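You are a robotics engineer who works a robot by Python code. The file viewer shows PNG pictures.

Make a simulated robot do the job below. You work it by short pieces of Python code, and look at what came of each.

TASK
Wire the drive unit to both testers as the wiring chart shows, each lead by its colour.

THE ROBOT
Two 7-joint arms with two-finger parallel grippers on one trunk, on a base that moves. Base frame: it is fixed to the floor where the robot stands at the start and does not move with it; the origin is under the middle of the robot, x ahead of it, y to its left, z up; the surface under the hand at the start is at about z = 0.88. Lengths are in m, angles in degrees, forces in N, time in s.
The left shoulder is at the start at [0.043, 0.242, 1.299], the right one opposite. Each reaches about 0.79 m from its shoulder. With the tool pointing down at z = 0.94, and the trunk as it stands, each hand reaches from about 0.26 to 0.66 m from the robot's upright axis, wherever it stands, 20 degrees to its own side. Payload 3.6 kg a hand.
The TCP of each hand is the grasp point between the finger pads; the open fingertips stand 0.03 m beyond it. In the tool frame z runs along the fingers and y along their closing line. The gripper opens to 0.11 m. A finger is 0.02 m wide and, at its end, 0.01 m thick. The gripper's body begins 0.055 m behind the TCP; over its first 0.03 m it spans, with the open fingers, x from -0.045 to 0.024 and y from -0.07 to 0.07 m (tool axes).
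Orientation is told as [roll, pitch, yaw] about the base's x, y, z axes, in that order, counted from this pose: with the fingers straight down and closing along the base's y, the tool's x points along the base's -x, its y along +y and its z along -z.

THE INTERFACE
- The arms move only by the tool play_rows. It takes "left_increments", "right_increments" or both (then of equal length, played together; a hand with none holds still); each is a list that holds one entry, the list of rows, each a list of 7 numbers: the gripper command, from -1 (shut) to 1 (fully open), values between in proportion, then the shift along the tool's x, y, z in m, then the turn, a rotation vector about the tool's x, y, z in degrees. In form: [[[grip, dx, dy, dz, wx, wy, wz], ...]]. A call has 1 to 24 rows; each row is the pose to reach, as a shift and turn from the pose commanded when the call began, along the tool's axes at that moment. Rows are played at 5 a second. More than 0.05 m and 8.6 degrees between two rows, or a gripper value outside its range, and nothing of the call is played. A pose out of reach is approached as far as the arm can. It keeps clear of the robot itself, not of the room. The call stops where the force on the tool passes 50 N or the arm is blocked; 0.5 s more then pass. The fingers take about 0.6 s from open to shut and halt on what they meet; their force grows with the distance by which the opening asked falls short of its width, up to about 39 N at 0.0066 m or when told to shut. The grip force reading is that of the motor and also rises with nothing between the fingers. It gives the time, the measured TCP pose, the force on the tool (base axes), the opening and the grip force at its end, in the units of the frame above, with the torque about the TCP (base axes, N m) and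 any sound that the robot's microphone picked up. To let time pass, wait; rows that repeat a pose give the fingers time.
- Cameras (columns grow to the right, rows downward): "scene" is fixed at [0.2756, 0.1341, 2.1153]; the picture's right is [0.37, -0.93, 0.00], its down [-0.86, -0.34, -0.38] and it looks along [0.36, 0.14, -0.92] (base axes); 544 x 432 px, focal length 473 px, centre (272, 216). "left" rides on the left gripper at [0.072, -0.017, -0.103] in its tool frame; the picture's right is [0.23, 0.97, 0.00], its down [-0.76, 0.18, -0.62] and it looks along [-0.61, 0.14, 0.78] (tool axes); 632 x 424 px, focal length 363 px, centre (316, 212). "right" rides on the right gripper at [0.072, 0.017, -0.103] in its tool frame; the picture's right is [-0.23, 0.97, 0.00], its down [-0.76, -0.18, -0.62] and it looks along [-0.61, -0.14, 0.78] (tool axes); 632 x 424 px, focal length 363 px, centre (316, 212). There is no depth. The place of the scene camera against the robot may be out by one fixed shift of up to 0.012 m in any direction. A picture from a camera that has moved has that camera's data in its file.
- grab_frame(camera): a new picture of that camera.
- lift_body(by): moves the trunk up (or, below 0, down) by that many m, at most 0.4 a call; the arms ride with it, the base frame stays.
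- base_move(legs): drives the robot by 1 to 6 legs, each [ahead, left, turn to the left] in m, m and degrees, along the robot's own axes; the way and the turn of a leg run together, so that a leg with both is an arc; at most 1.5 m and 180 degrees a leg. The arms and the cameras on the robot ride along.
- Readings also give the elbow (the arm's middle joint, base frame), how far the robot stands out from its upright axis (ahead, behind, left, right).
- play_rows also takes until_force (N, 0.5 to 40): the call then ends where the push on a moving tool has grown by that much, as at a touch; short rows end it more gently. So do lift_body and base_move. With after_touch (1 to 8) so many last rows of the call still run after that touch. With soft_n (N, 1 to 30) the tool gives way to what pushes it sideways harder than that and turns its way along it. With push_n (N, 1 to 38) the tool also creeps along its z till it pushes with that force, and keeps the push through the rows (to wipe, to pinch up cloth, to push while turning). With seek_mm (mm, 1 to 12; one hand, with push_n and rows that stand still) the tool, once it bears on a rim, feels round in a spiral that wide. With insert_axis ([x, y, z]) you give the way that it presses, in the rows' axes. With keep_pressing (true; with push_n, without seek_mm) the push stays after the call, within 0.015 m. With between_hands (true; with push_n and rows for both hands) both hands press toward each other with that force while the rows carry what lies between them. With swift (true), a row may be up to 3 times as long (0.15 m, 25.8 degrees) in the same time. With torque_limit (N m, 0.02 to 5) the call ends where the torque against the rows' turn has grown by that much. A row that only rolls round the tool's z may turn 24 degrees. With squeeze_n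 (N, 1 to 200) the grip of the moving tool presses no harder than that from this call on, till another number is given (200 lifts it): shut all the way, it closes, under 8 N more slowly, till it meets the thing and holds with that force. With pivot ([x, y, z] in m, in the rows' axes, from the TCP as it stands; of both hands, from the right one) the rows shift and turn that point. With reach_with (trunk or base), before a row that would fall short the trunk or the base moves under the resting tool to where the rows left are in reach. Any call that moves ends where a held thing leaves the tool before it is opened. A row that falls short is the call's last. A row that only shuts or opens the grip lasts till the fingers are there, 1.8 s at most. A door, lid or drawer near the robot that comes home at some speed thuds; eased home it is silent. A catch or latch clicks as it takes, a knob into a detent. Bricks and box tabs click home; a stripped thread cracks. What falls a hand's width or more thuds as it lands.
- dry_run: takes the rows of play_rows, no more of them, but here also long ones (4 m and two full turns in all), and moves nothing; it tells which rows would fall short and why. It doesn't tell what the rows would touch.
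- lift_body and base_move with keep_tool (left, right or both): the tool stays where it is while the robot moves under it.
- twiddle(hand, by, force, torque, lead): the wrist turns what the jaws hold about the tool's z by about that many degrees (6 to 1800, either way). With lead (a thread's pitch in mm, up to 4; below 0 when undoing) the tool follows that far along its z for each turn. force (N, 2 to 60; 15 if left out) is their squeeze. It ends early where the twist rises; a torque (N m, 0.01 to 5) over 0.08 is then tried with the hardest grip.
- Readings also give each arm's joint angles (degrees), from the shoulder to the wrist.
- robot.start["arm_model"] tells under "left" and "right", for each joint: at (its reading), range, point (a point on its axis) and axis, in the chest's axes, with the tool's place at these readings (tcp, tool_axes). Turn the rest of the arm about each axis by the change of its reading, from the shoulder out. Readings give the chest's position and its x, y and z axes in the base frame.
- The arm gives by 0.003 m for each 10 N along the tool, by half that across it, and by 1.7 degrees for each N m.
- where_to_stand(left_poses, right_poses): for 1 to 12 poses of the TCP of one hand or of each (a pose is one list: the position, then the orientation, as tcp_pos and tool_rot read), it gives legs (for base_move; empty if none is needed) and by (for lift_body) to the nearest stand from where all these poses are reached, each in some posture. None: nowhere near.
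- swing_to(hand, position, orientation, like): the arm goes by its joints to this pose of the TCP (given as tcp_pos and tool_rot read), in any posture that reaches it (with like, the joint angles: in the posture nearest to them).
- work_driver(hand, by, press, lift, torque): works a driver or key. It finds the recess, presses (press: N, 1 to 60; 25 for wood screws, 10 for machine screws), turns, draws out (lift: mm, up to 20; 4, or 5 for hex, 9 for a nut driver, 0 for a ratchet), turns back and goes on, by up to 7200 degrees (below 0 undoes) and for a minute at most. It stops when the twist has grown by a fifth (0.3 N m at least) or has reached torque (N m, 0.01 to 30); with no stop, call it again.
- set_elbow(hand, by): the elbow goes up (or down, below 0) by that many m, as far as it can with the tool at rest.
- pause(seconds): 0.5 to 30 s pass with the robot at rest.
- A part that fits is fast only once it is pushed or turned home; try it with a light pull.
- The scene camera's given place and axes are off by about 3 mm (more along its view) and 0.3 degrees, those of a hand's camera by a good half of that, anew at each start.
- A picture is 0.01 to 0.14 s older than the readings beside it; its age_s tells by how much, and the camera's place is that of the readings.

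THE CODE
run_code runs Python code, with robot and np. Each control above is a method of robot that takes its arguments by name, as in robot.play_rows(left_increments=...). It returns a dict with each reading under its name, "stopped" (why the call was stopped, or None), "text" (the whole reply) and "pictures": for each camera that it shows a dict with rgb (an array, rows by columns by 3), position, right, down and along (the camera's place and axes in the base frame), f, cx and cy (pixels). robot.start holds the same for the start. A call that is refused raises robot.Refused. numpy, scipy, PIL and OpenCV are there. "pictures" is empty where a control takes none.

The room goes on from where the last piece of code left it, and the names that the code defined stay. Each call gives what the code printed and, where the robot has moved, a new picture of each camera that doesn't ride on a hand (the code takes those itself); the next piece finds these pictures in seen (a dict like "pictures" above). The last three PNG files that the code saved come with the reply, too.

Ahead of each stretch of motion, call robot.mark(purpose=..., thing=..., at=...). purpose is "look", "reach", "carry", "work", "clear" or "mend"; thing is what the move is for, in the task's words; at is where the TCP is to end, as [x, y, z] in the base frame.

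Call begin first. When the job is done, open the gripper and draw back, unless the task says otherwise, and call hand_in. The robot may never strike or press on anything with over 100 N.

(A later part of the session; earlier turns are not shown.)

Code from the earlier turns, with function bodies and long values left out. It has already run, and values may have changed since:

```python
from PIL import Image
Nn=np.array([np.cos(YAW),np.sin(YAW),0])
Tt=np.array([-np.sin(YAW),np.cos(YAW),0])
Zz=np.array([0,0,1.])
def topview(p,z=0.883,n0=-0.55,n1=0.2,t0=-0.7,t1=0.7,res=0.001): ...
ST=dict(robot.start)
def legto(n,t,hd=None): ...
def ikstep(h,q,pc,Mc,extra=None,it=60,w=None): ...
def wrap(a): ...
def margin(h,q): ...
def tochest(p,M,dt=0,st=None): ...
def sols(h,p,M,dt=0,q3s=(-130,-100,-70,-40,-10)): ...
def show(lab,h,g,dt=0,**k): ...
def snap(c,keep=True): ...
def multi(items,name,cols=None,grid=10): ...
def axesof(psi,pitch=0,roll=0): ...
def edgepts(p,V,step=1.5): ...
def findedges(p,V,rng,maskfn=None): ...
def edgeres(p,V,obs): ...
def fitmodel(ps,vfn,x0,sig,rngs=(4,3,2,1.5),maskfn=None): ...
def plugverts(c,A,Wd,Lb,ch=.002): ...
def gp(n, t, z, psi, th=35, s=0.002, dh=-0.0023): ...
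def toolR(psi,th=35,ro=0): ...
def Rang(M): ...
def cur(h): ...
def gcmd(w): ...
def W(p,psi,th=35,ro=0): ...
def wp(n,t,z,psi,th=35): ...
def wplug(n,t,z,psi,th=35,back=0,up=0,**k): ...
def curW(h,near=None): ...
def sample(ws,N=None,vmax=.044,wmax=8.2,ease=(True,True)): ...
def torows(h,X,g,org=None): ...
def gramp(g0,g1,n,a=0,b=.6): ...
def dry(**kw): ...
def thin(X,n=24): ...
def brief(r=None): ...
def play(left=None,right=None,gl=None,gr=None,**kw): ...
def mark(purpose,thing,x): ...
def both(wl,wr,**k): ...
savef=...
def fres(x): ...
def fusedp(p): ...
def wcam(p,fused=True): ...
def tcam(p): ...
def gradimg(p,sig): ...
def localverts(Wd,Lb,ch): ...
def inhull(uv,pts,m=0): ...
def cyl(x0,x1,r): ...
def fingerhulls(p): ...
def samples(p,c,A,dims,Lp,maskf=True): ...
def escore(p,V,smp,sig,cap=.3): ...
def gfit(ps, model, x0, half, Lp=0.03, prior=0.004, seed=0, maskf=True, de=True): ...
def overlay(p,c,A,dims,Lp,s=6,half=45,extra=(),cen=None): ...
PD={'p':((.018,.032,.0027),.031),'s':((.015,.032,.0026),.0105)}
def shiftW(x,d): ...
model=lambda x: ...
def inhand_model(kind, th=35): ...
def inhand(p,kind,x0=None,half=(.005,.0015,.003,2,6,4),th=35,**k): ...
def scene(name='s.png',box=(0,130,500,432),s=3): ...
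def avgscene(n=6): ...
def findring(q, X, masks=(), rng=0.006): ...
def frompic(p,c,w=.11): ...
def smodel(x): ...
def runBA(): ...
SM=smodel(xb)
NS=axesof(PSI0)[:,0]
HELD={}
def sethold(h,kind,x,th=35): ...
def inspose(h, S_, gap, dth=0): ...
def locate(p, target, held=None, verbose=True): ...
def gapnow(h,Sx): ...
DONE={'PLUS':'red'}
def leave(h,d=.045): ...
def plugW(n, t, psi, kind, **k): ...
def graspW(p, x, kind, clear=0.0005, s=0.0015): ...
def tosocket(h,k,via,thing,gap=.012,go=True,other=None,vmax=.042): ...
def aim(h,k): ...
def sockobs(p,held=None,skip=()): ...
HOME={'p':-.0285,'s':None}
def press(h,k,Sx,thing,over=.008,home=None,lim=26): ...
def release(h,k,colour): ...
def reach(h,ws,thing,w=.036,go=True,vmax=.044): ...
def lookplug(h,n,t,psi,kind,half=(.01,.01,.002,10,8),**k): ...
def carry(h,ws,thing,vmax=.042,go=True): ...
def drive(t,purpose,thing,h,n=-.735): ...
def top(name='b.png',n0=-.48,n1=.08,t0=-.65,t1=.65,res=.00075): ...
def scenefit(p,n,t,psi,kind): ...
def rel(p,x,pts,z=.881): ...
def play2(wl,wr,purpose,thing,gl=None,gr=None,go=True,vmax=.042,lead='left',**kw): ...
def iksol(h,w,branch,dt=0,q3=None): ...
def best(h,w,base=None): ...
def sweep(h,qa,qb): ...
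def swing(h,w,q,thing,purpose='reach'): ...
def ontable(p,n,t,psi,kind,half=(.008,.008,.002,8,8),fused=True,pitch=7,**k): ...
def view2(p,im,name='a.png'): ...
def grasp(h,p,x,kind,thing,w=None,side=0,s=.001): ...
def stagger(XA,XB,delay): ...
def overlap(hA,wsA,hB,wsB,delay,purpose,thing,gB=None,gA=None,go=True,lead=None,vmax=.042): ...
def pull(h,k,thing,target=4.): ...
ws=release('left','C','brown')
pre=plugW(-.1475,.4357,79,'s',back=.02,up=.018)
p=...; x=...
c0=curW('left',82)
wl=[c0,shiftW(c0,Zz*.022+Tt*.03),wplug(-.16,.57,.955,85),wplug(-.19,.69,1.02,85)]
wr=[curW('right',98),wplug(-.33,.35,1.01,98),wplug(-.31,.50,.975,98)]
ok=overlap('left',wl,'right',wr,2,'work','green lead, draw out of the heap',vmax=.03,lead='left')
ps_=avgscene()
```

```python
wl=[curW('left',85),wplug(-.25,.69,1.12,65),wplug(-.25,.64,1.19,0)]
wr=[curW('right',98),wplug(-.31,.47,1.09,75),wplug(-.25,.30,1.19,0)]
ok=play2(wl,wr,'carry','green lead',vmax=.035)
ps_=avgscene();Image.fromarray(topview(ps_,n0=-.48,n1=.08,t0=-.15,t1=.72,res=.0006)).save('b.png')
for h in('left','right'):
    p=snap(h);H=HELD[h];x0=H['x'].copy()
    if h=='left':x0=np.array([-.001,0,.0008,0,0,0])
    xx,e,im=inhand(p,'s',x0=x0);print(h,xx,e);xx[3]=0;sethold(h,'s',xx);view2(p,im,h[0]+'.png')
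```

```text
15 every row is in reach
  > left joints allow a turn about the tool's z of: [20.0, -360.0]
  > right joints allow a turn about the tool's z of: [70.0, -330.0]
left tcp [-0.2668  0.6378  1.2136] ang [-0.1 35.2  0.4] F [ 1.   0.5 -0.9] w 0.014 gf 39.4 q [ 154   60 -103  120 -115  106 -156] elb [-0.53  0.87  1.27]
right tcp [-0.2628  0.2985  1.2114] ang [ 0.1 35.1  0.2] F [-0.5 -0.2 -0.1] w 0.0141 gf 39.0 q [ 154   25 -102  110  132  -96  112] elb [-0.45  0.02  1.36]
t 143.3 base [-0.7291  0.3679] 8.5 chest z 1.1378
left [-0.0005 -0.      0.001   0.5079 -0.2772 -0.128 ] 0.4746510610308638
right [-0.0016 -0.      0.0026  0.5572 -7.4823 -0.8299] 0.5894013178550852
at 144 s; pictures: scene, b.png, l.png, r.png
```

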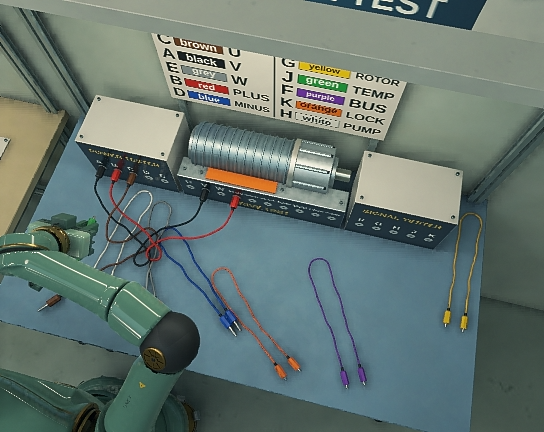

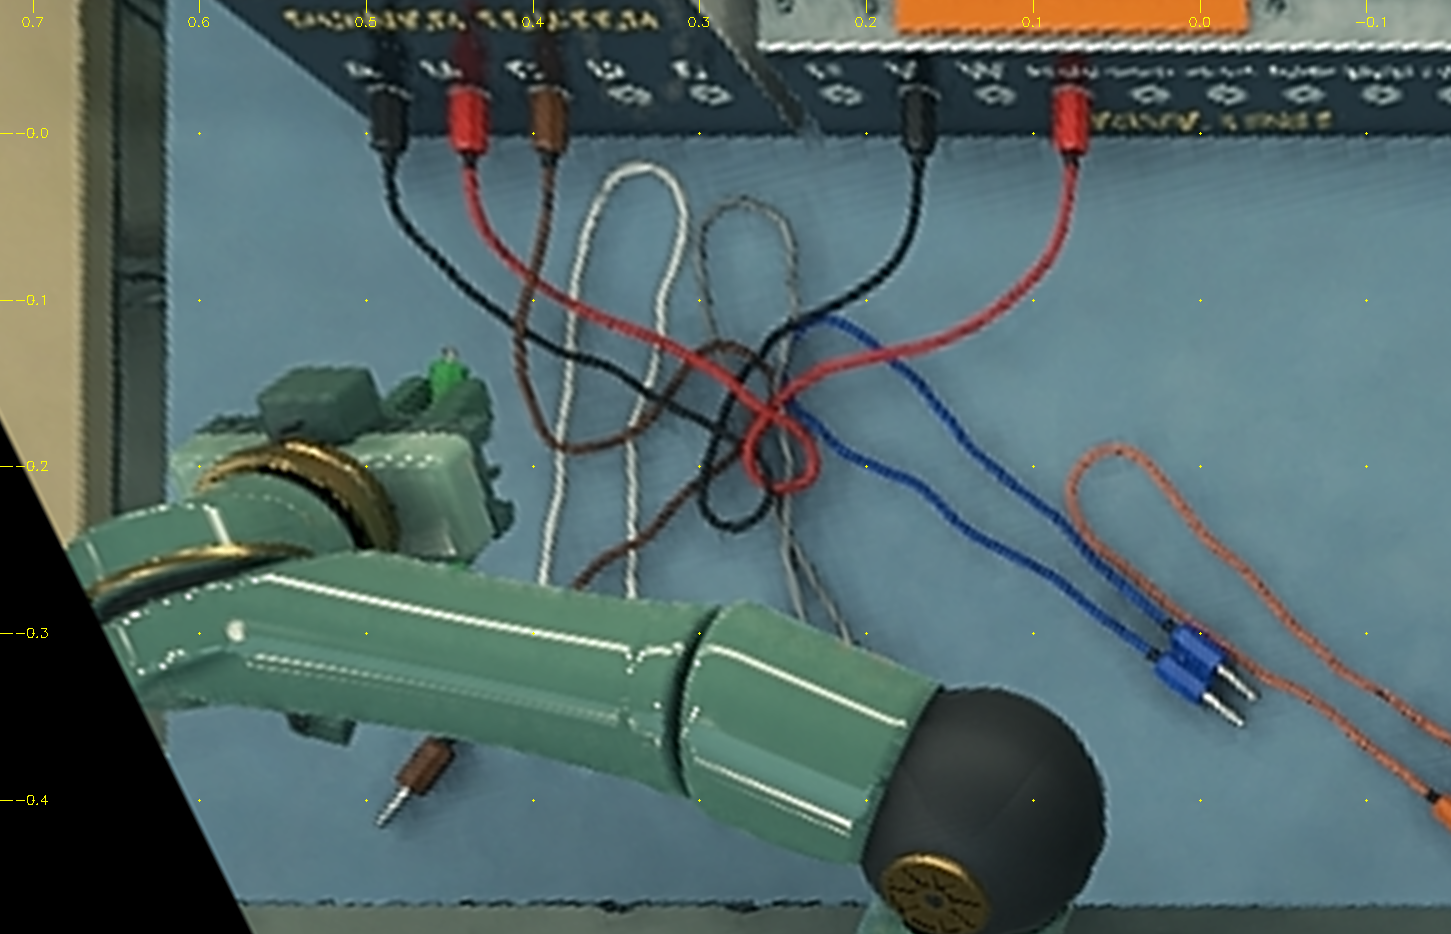

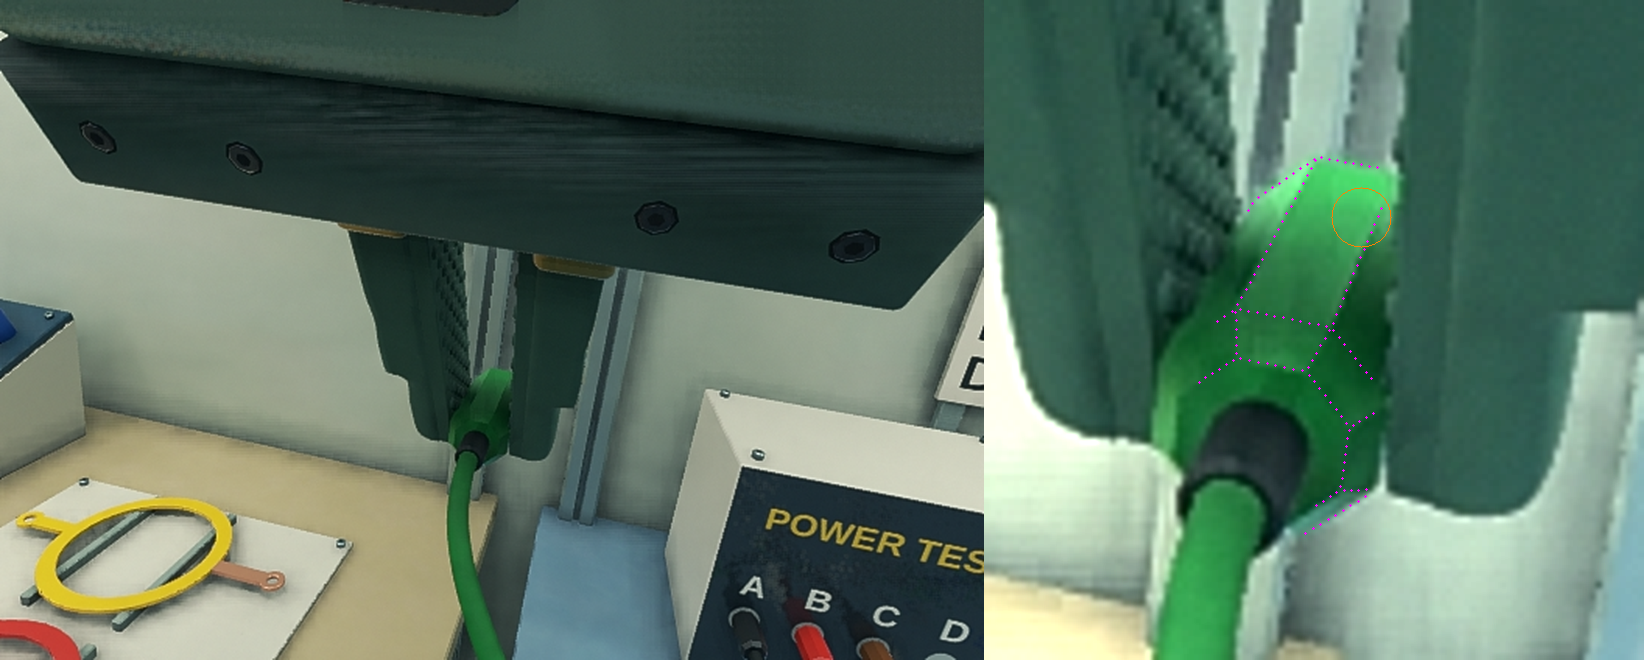

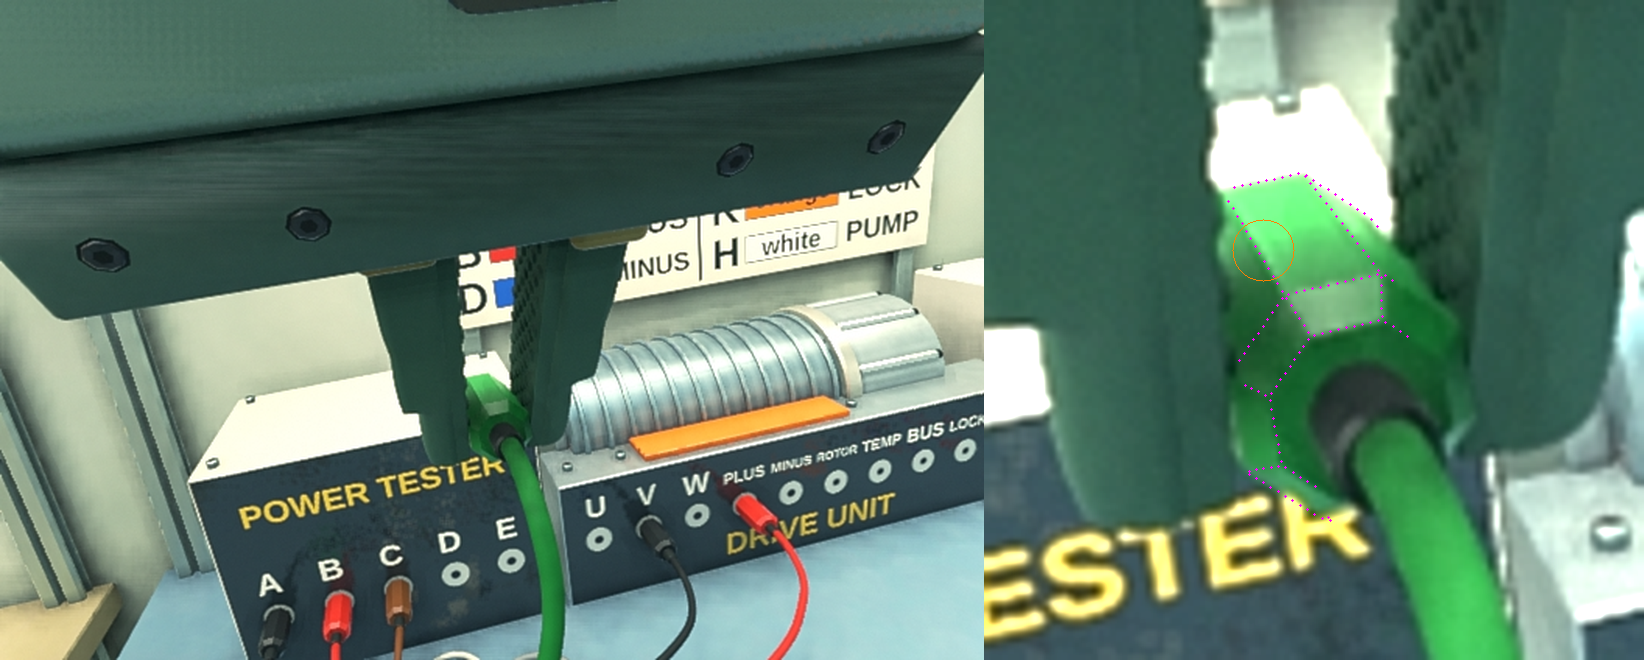

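```python
def aim(h,k):
    p=snap(h);H=HELD[h];x,e,im=inhand(p,H['kind'],x0=H['x'],half=(.003,.001,.002,2,3,3));print('in hand',x,e)
    x=.5*(x+H['x']);x[3]=0;sethold(h,H['kind'],x)
    Sx,ob=locate(p,k,HELD[h]['m'],);print('tip offset',gapnow(h,Sx))
    q=wcam(p,False);p_,M_=cur(h);c,A,dims=HELD[h]['m']
    im=overlay(q,p_+M_@c,M_@A,dims,PD[H['kind']][1],6,55,extra=[Sx+.0112*(np.cos(a)*Tt+np.sin(a)*Zz) for a in np.radians(np.arange(0,360,30))])
    view2(p,im,h[0]+'.png');return Sx
drive(-.13,'carry','green lead','right',n=-.73)
tl=inspose('left',SM['TEMP'],.016);tr=inspose('right',SM['J'],.016)
wl=[curW('left'),shiftW(tl,-NS*.08+Zz*.09+Tt*.05),shiftW(tl,-NS*.025+Zz*.012),tl]
wr=[curW('right'),shiftW(tr,-NS*.08+Zz*.09+Tt*.04),shiftW(tr,-NS*.025+Zz*.012),tr]
if play2(wl,wr,'carry','green lead to TEMP and J'):
    SxL=aim('left','TEMP');SxR=aim('right','J')
ps_=scene()
```

```text
left tcp [-0.2676  0.1422  1.2121] ang [-0.6 35.   0.5] F [-0.8  0.3 -0.4] w 0.014 gf 39.3 q [ 154   61 -103  120 -115  106 -157] elb [-0.52  0.37  1.27]
right tcp [-0.2672 -0.1959  1.2122] ang [-0.1 35.2  0.2] F [0.6 0.3 0.3] w 0.0141 gf 39.6 q [ 154   25 -102  110  132  -96  112] elb [-0.45 -0.47  1.37]
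t 147.3 base [-0.7266 -0.1305] 7.9 chest z 1.1379
12 every row is in reach
  > left joints allow a turn about the tool's z of: [50.0, -320.0]
  > right joints allow a turn about the tool's z of: [100.0, -260.0]
left tcp [-0.0611 -0.0689  0.9628] ang [-0.4 35.3  0. ] F [-0.1  0.  -0.5] w 0.014 gf 38.9 q [ 111   15 -107   79 -133   74 -128] elb [-0.33  0.17  1.18]
right tcp [-0.0628 -0.4162  0.9589] ang [-0.2 42.3  0.1] F [0.7 0.4 0.5] w 0.0136 gf 39.3 q [ 112   49 -111   95   74  -58   77] elb [-0.41 -0.59  1.16]
t 150.2 base [-0.7266 -0.1302] 7.9 chest z 1.135
in hand [-0.0011  0.      0.0012  0.626  -0.2364  0.0059] 0.5186027576105084
rings ['W', 'MINUS', 'BUS', 'LOCK', 'PUMP'] shift [-0.0003 -0.0006 -0.0007] rms 0.3
tip offset [ 0.0155 -0.0015  0.    ]
in hand [-0.0024 -0.      0.0031  0.0928 -7.0333 -1.1208] 0.5603717731904646
rings ['F', 'G', 'H'] shift [0.0001 0.0021 0.0013] rms 0.33
tip offset [ 0.0151 -0.0051 -0.0021]
at 150 s; pictures: scene, l.png, r.png, s.png
```

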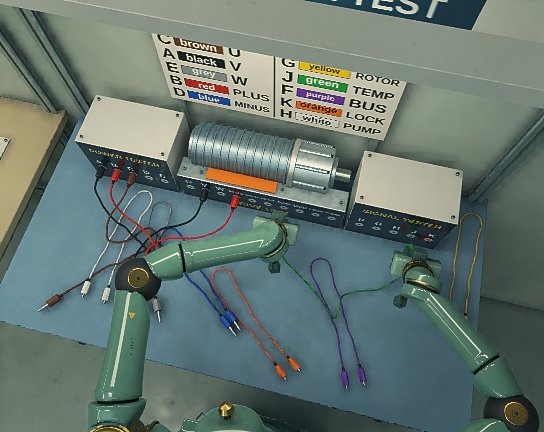

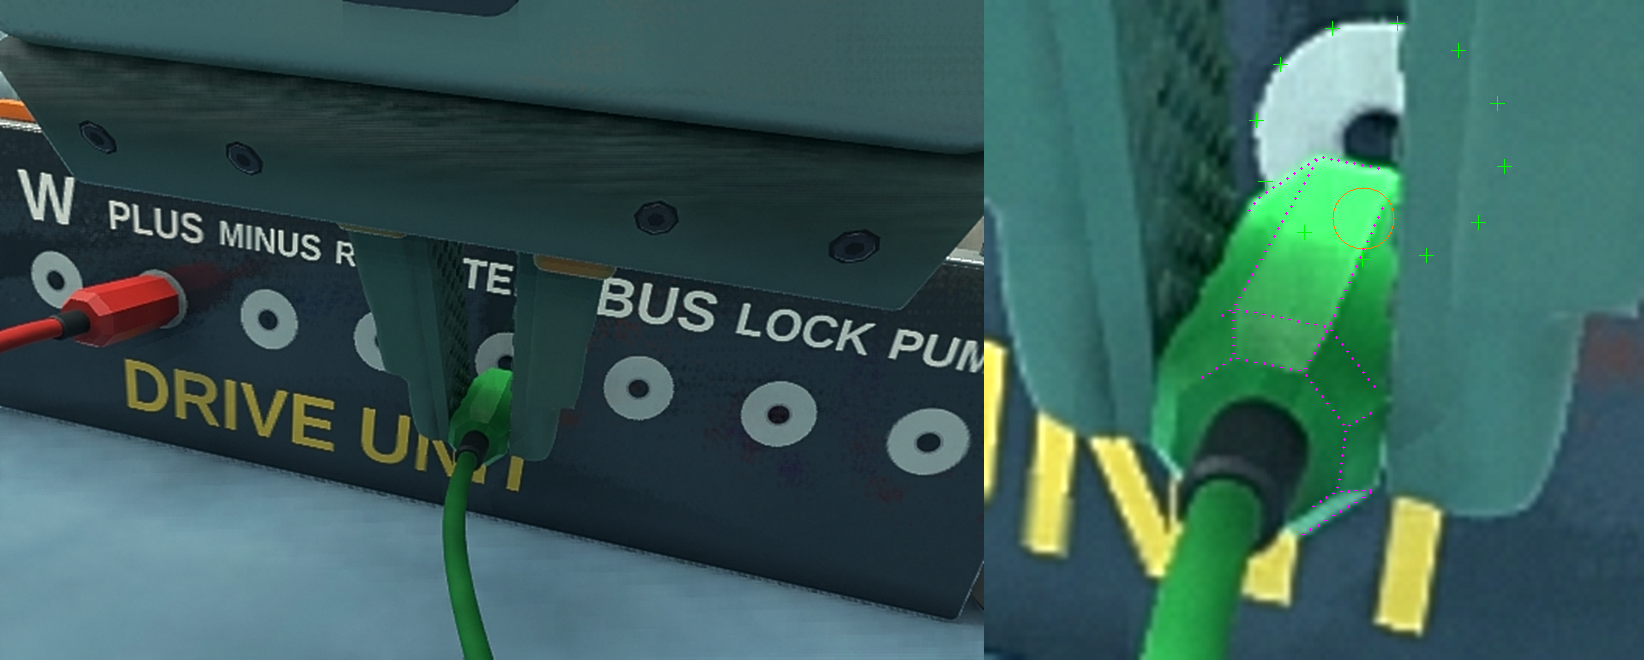

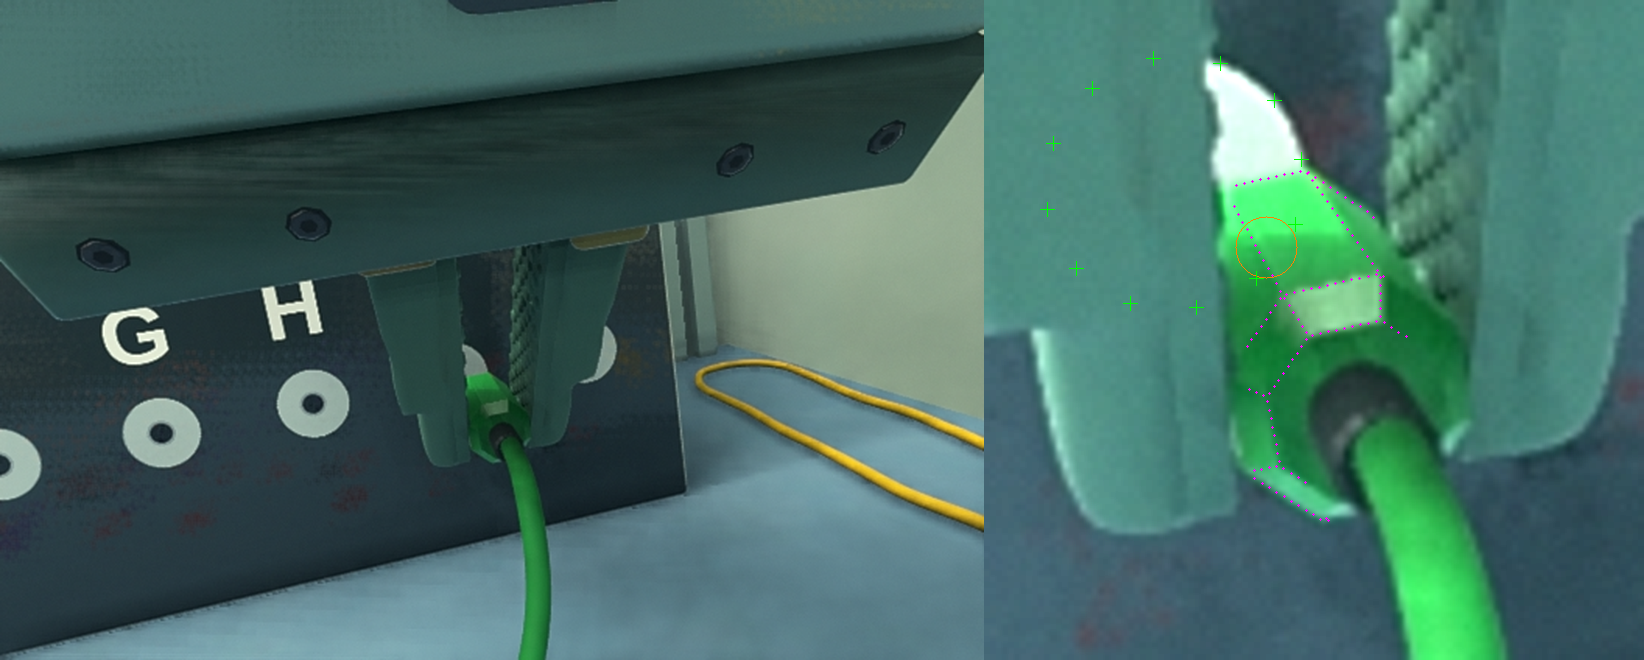

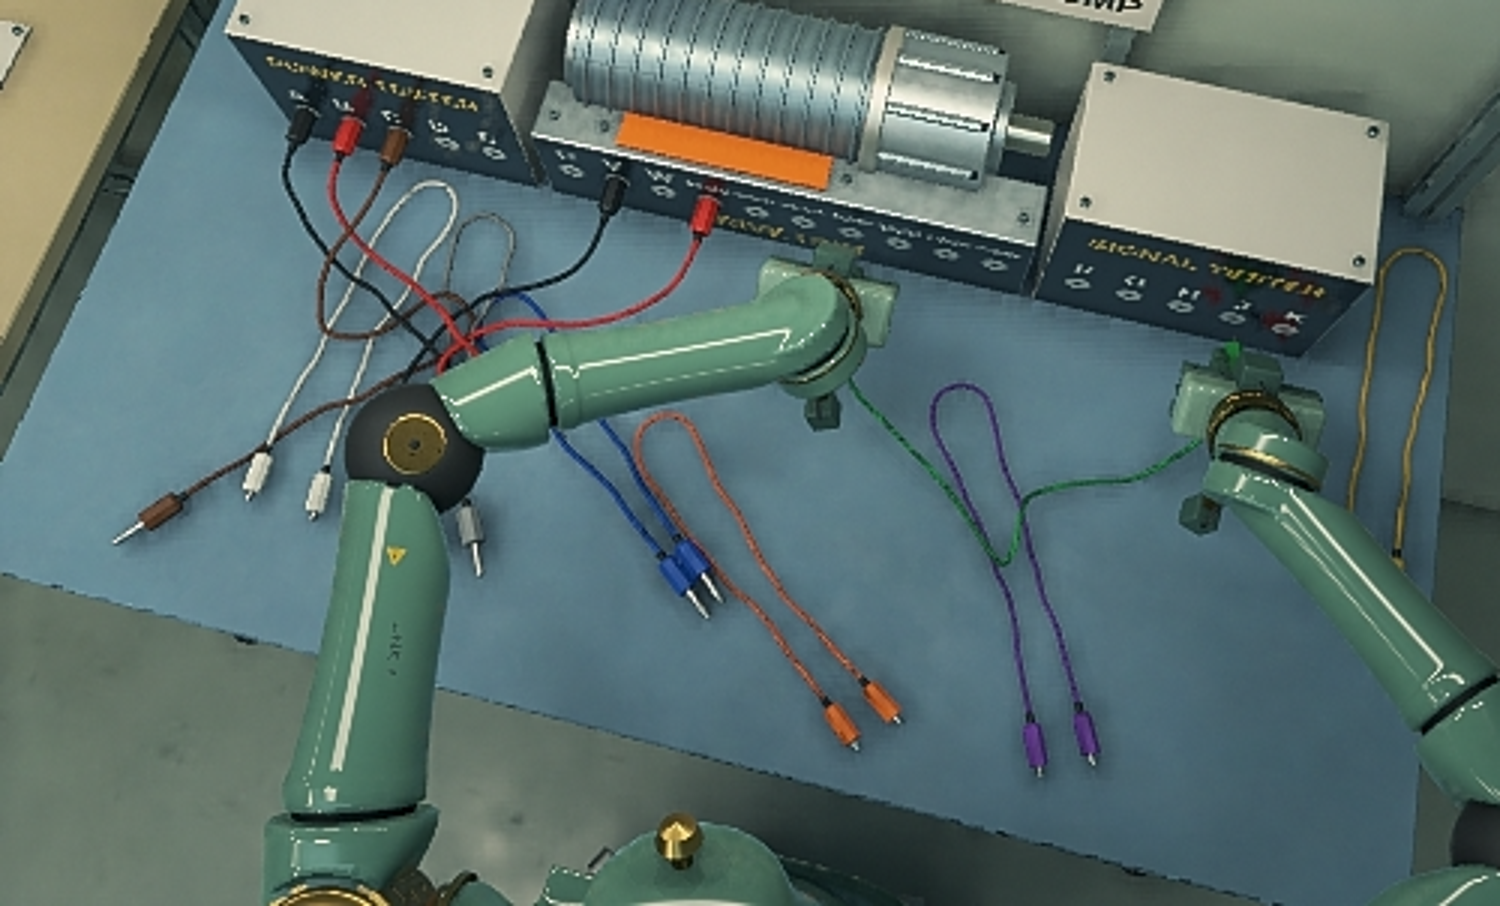

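```python
HOME['s']=-.0085
Sx=SxL
r,F,d=press('left','TEMP',Sx,'green lead',over=.007)
if d<-.006: print(pull('left','TEMP','green lead'))
else: view2(snap('left'),np.zeros((660,10,3),np.uint8))
```

```text
press: None ['heard: snap'] F [-14.4  -0.4   0.2] T [-0.04, 0.26, -0.03] tip [-0.0092  0.0003  0.0019]
pull: F [ 1.2 -3.   1.2] [] tip [-0.0091 -0.0002  0.0003] ['MINUS', 'ROTOR', 'BUS', 'LOCK', 'PUMP']
(np.float64(1.2108952855291855), np.float64(-0.009129088762909363))
at 154 s; pictures: scene, a.png
```

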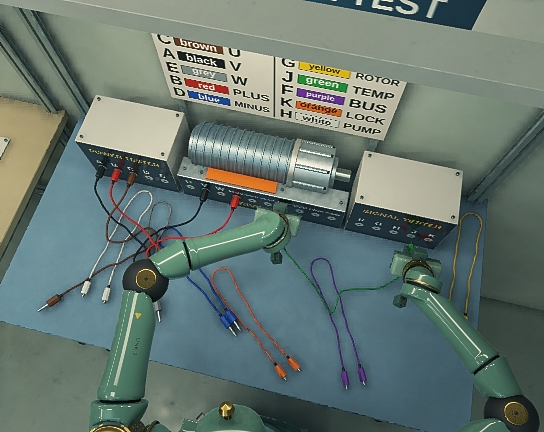

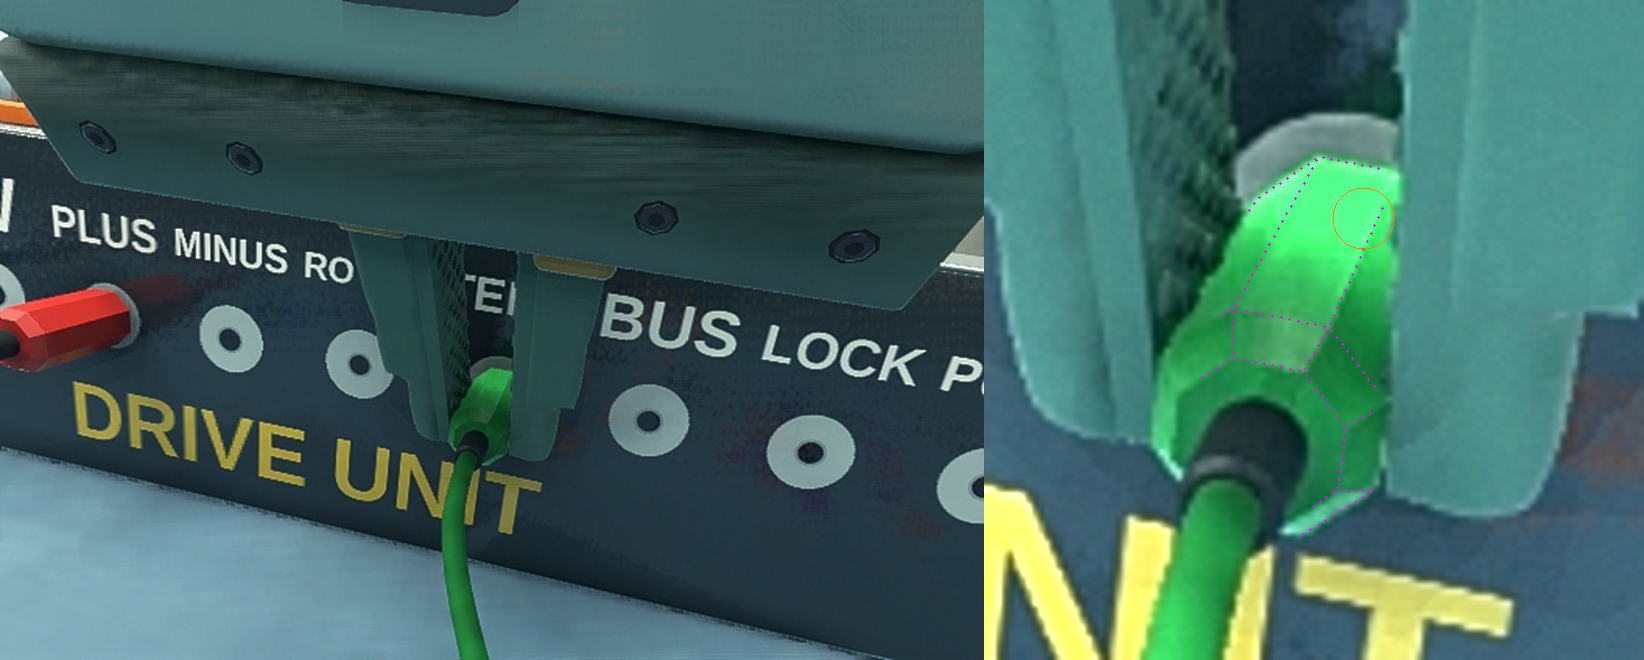

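```python
def pull(h,k,thing,target=3.5):
    F=np.array(ST[h+'_ft_force'])@NS;c0=curW(h);d=(target-F)*.00033+.0026
    n=max(int(np.ceil(d/.0035)),1)
    mark('work',thing+' in '+k+', light pull',shiftW(c0,-NS*.001))
    r=play(**{h:[shiftW(c0,-NS*d*(i+1)/n) for i in range(n)]+[shiftW(c0,-NS*d)]*2})
    F=np.array(ST[h+'_ft_force']);p=snap(h)
    try: Sa,ob=locate(p,k,HELD[h]['m'],False);tip=gapnow(h,Sa)
    except Exception as ex: tip=gapnow(h,Sx);ob={}
    print('pull: F',np.round([F@NS,F@Tt,F[2]],1),[l for l in r['text'].split('\n') if 'heard' in l],'tip',tip,list(ob))
    view2(p,overlay(tcam(p),*HELD[h]['m'],PD[HELD[h]['kind']][1],6,55))
    return F@NS,tip[0]
Sx=aim('right','J')
r,F,d=press('right','J',Sx,'green lead',over=.007)
if d<-.006: print(pull('right','J','green lead'))
else: view2(snap('right'),np.zeros((660,10,3),np.uint8))
```

```text
in hand [-0.0027 -0.      0.0033 -0.1328 -7.1197 -1.314 ] 0.5543349005259176
rings ['F', 'G', 'H'] shift [-0.0009  0.0009  0.0008] rms 0.28
tip offset [ 0.0157 -0.0048 -0.0013]
press: None ['heard: snap'] F [-18.8  -4.    1.5] T [-0.12, 0.21, -0.15] tip [-0.0094  0.0015  0.0007]
pull: F [ 7.6 -5.8  1.2] [] tip [-0.0082  0.0002  0.0003] ['G', 'H', 'K']
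(np.float64(7.596358654327749), np.float64(-0.00817508628289383))
at 158 s; pictures: scene, r.png, a.png
```

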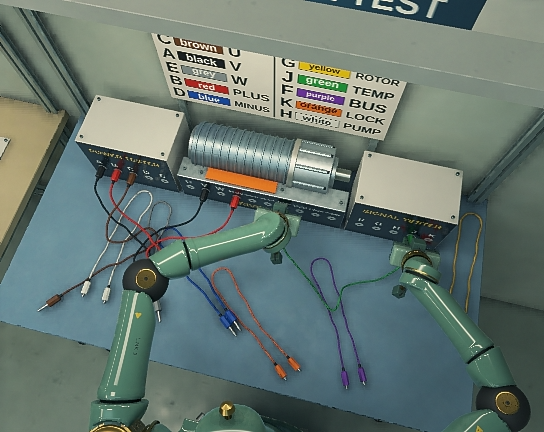

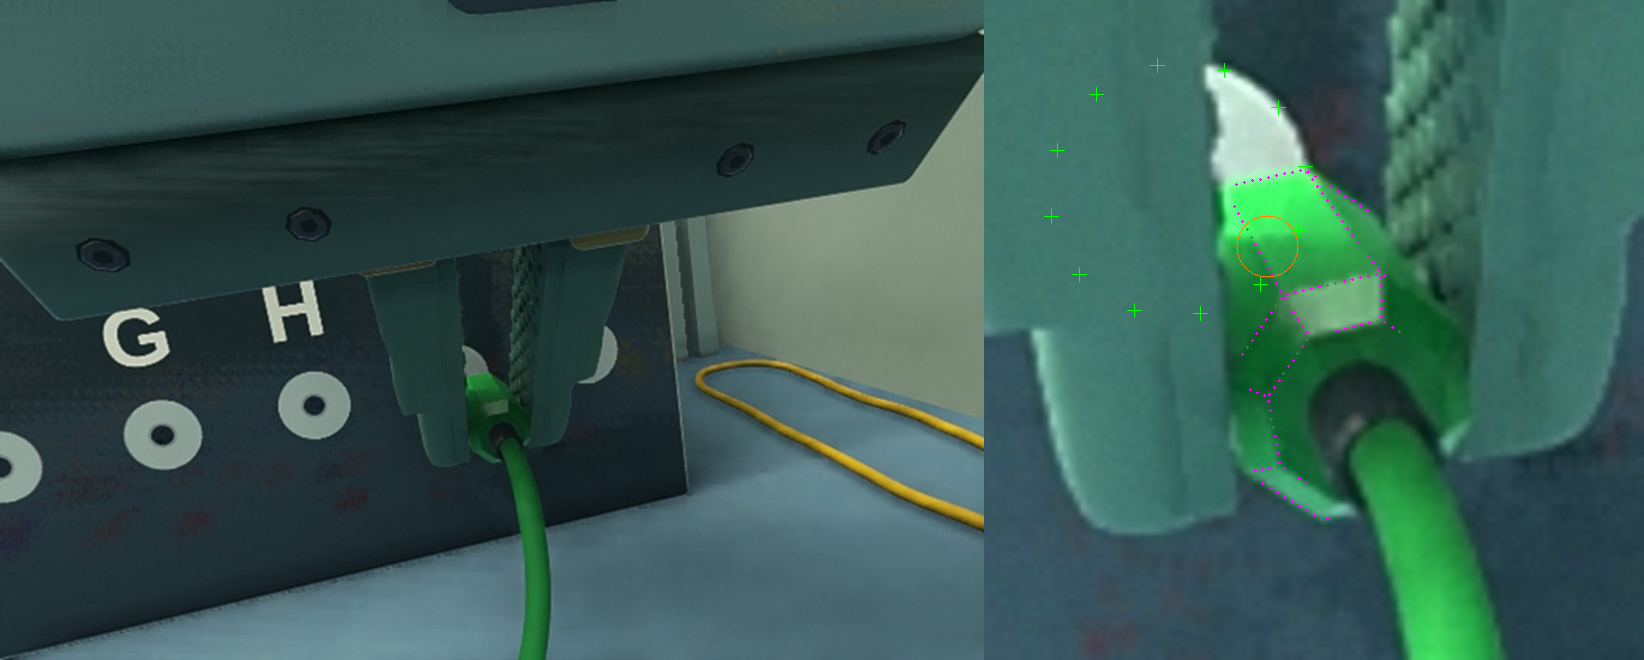

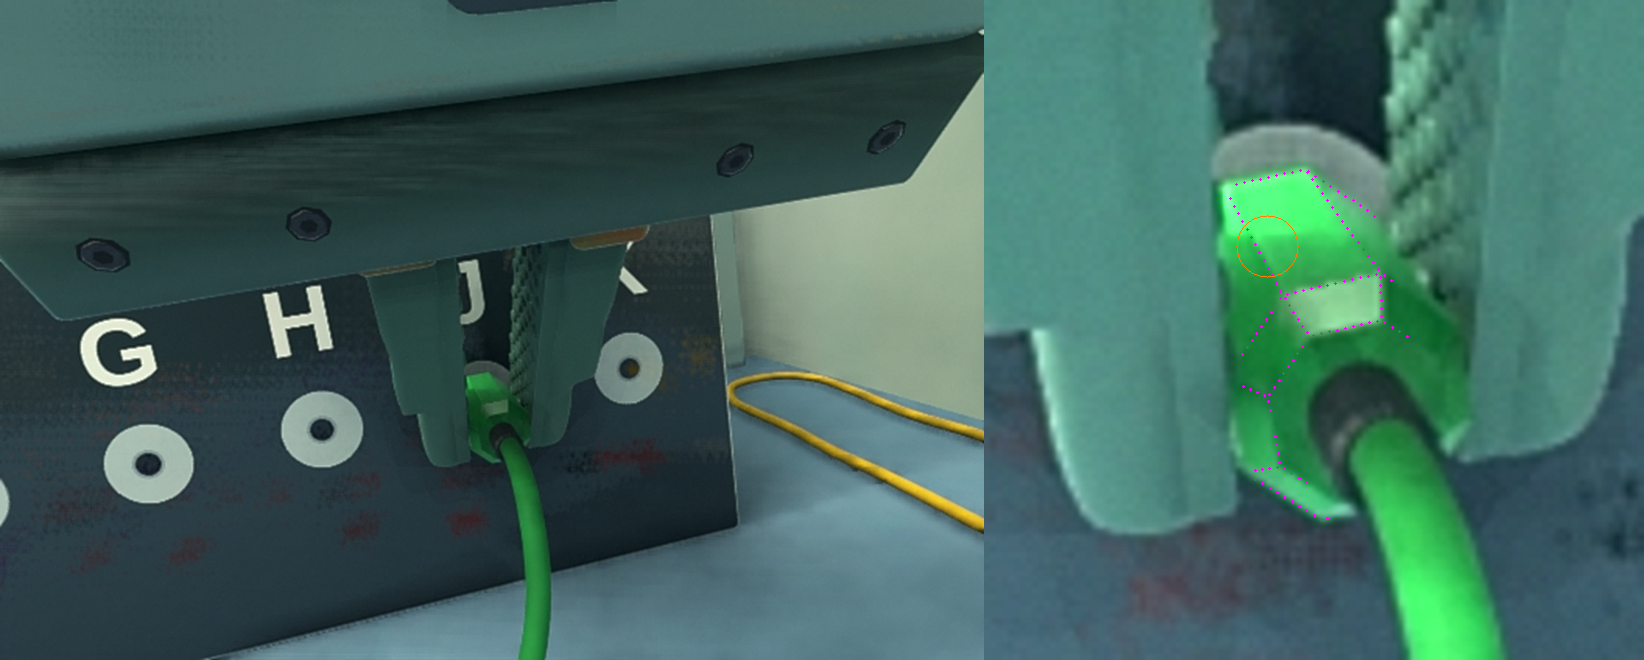

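```python
def pull(h,k,thing,target=3.5):
    F=np.array(ST[h+'_ft_force'])@NS;c0=curW(h);d=(target-F)*.00033+.0018
    n=max(int(np.ceil(d/.0035)),1)
    mark('work',thing+' in '+k+', light pull',shiftW(c0,-NS*.001))
    r=play(**{h:[shiftW(c0,-NS*d*(i+1)/n) for i in range(n)]+[shiftW(c0,-NS*d)]*2})
    F=np.array(ST[h+'_ft_force']);p=snap(h)
    try: Sa,ob=locate(p,k,HELD[h]['m'],False);tip=gapnow(h,Sa)
    except Exception as ex: tip=gapnow(h,Sx);ob={}
    print('pull: F',np.round([F@NS,F@Tt,F[2]],1),[l for l in r['text'].split('\n') if 'heard' in l],'tip',tip,list(ob))
    view2(p,overlay(tcam(p),*HELD[h]['m'],PD[HELD[h]['kind']][1],6,55))
    return F@NS,tip[0]
def leave(h,d=.045):
    F=np.array(ST[h+'_ft_force']);c=curW(h);c0=shiftW(c,np.clip(F*.0003,-.0025,.0025));M=toolR(*c0[3:])
    return c0,shiftW(c,-M[:,2]*d*.45+Zz*.004),shiftW(c,-M[:,2]*d+Zz*.012-NS*.006)
a0,a1,a2=leave('left');b0,b1,b2=leave('right');DONE['TEMP']=DONE['J']='green'
mark('clear','green lead',b2)
r=play(left=[a0],right=[b0],gl=gcmd(.028),gr=gcmd(.028));HELD.clear()
ok=play2([curW('left'),a1,a2,wp(-.17,-.05,1.06,35),wp(-.27,-.01,1.10,100)],[curW('right'),b1,b2,wp(-.17,-.40,1.06,30),wp(-.3,-.36,1.10,80)],'clear','green lead',gl=.03,gr=.034,lead='right')
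ps_=top()
```

```text
16 every row is in reach
  > left joints allow a turn about the tool's z of: [110.0, -250.0]
  > right joints allow a turn about the tool's z of: [200.0, -220.0]
left tcp [-0.2721 -0.0103  1.102 ] ang [99.9 34.8 -0.3] F [ 0.3 -0.1 -0.5] w 0.0287 gf 0.0 q [ 136   10 -112   90 -120  145  -69] elb [-0.38  0.14  1.3 ]
right tcp [-0.3008 -0.3591  1.0998] ang [79.6 35.1 -0.2] F [-0.6 -0.2 -0.4] w 0.0337 gf 0.0 q [127  72 -95 119 149 -86  -7] elb [-0.52 -0.66  1.19]
t 163.1 base [-0.7266 -0.1302] 7.9 chest z 1.1386
at 163 s; pictures: scene, b.png
```

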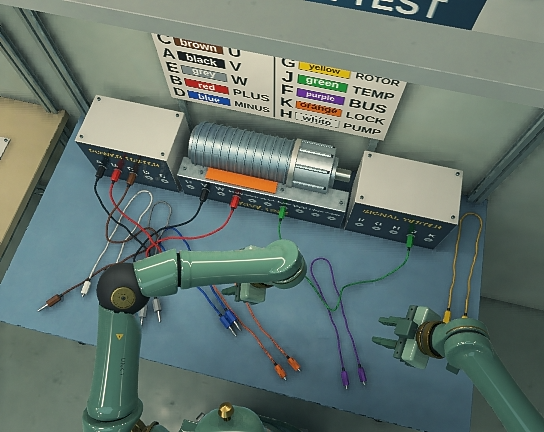

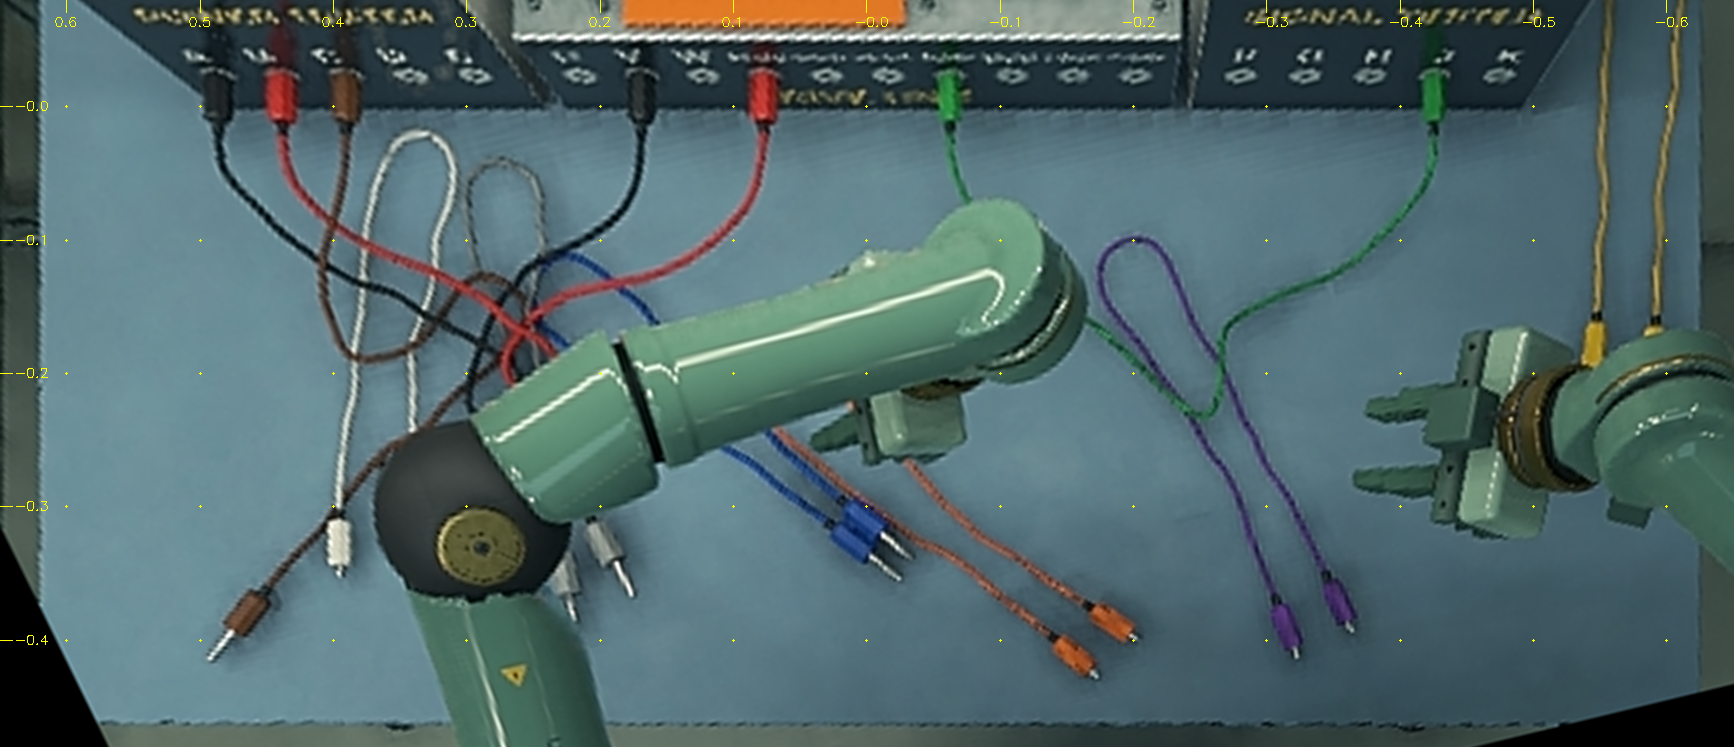

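```python
xw=scenefit(ps_,-.327,.396,180,'s');xb1=scenefit(ps_,-.379,.464,140,'p')
drive(.33,'reach','white lead','left',n=-.73)
pre=plugW(xw[0],xw[1],xw[3],'s',back=.022,up=.015)
if reach('left',[curW('left',100),shiftW(pre,Zz*.05+Nn*.01),pre],'white lead',w=.026):
    p,x,e=lookplug('left',xw[0],xw[1],xw[3],'s')
ps_=scene()
```

```text
scene fit [ -0.327    0.3941   0.8865 180.5692  -0.0372  -0.0009] 0.6432135773030112
scene fit [ -0.3789   0.4613   0.888  141.2145   0.0479  -0.    ] 0.6787672879576312
left tcp [-0.2753  0.4514  1.1005] ang [100.   34.9  -0.2] F [-0.4 -0.9  0.3] w 0.0287 gf 0.1 q [ 136   10 -112   90 -120  145  -69] elb [-0.38  0.6   1.3 ]
right tcp [-0.304   0.1028  1.0998] ang [79.5 35.1 -0.2] F [-0.3 -0.7  0.6] w 0.0337 gf 0.1 q [127  72 -95 119 149 -86  -7] elb [-0.53 -0.2   1.19]
t 166.0 base [-0.7332  0.3352] 7.8 chest z 1.1387
14 every row is in reach
  > left joints allow a turn about the tool's z of: [190.0, -150.0]
left tcp [-0.2974  0.3954  0.9438] ang [-179.7   34.9   -0.1] F [-0.   0.4 -0.7] w 0.0258 gf 0.1 q [102  18 -97  83 -98 121  24] elb [-0.34  0.64  1.13]
right tcp [-0.3034  0.1034  1.1004] ang [79.7 34.9 -0.2] F [ 0.1 -0.2 -0.3] w 0.0337 gf 0.0 q [127  72 -95 119 149 -86  -6] elb [-0.53 -0.19  1.19]
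t 169.3 base [-0.7331  0.3347] 7.8 chest z 1.1367
plug [ -0.3277   0.3937   0.888  181.0418   1.077   -0.8069] 0.5108267650752322
at 169 s; pictures: scene, a.png, s.png
```

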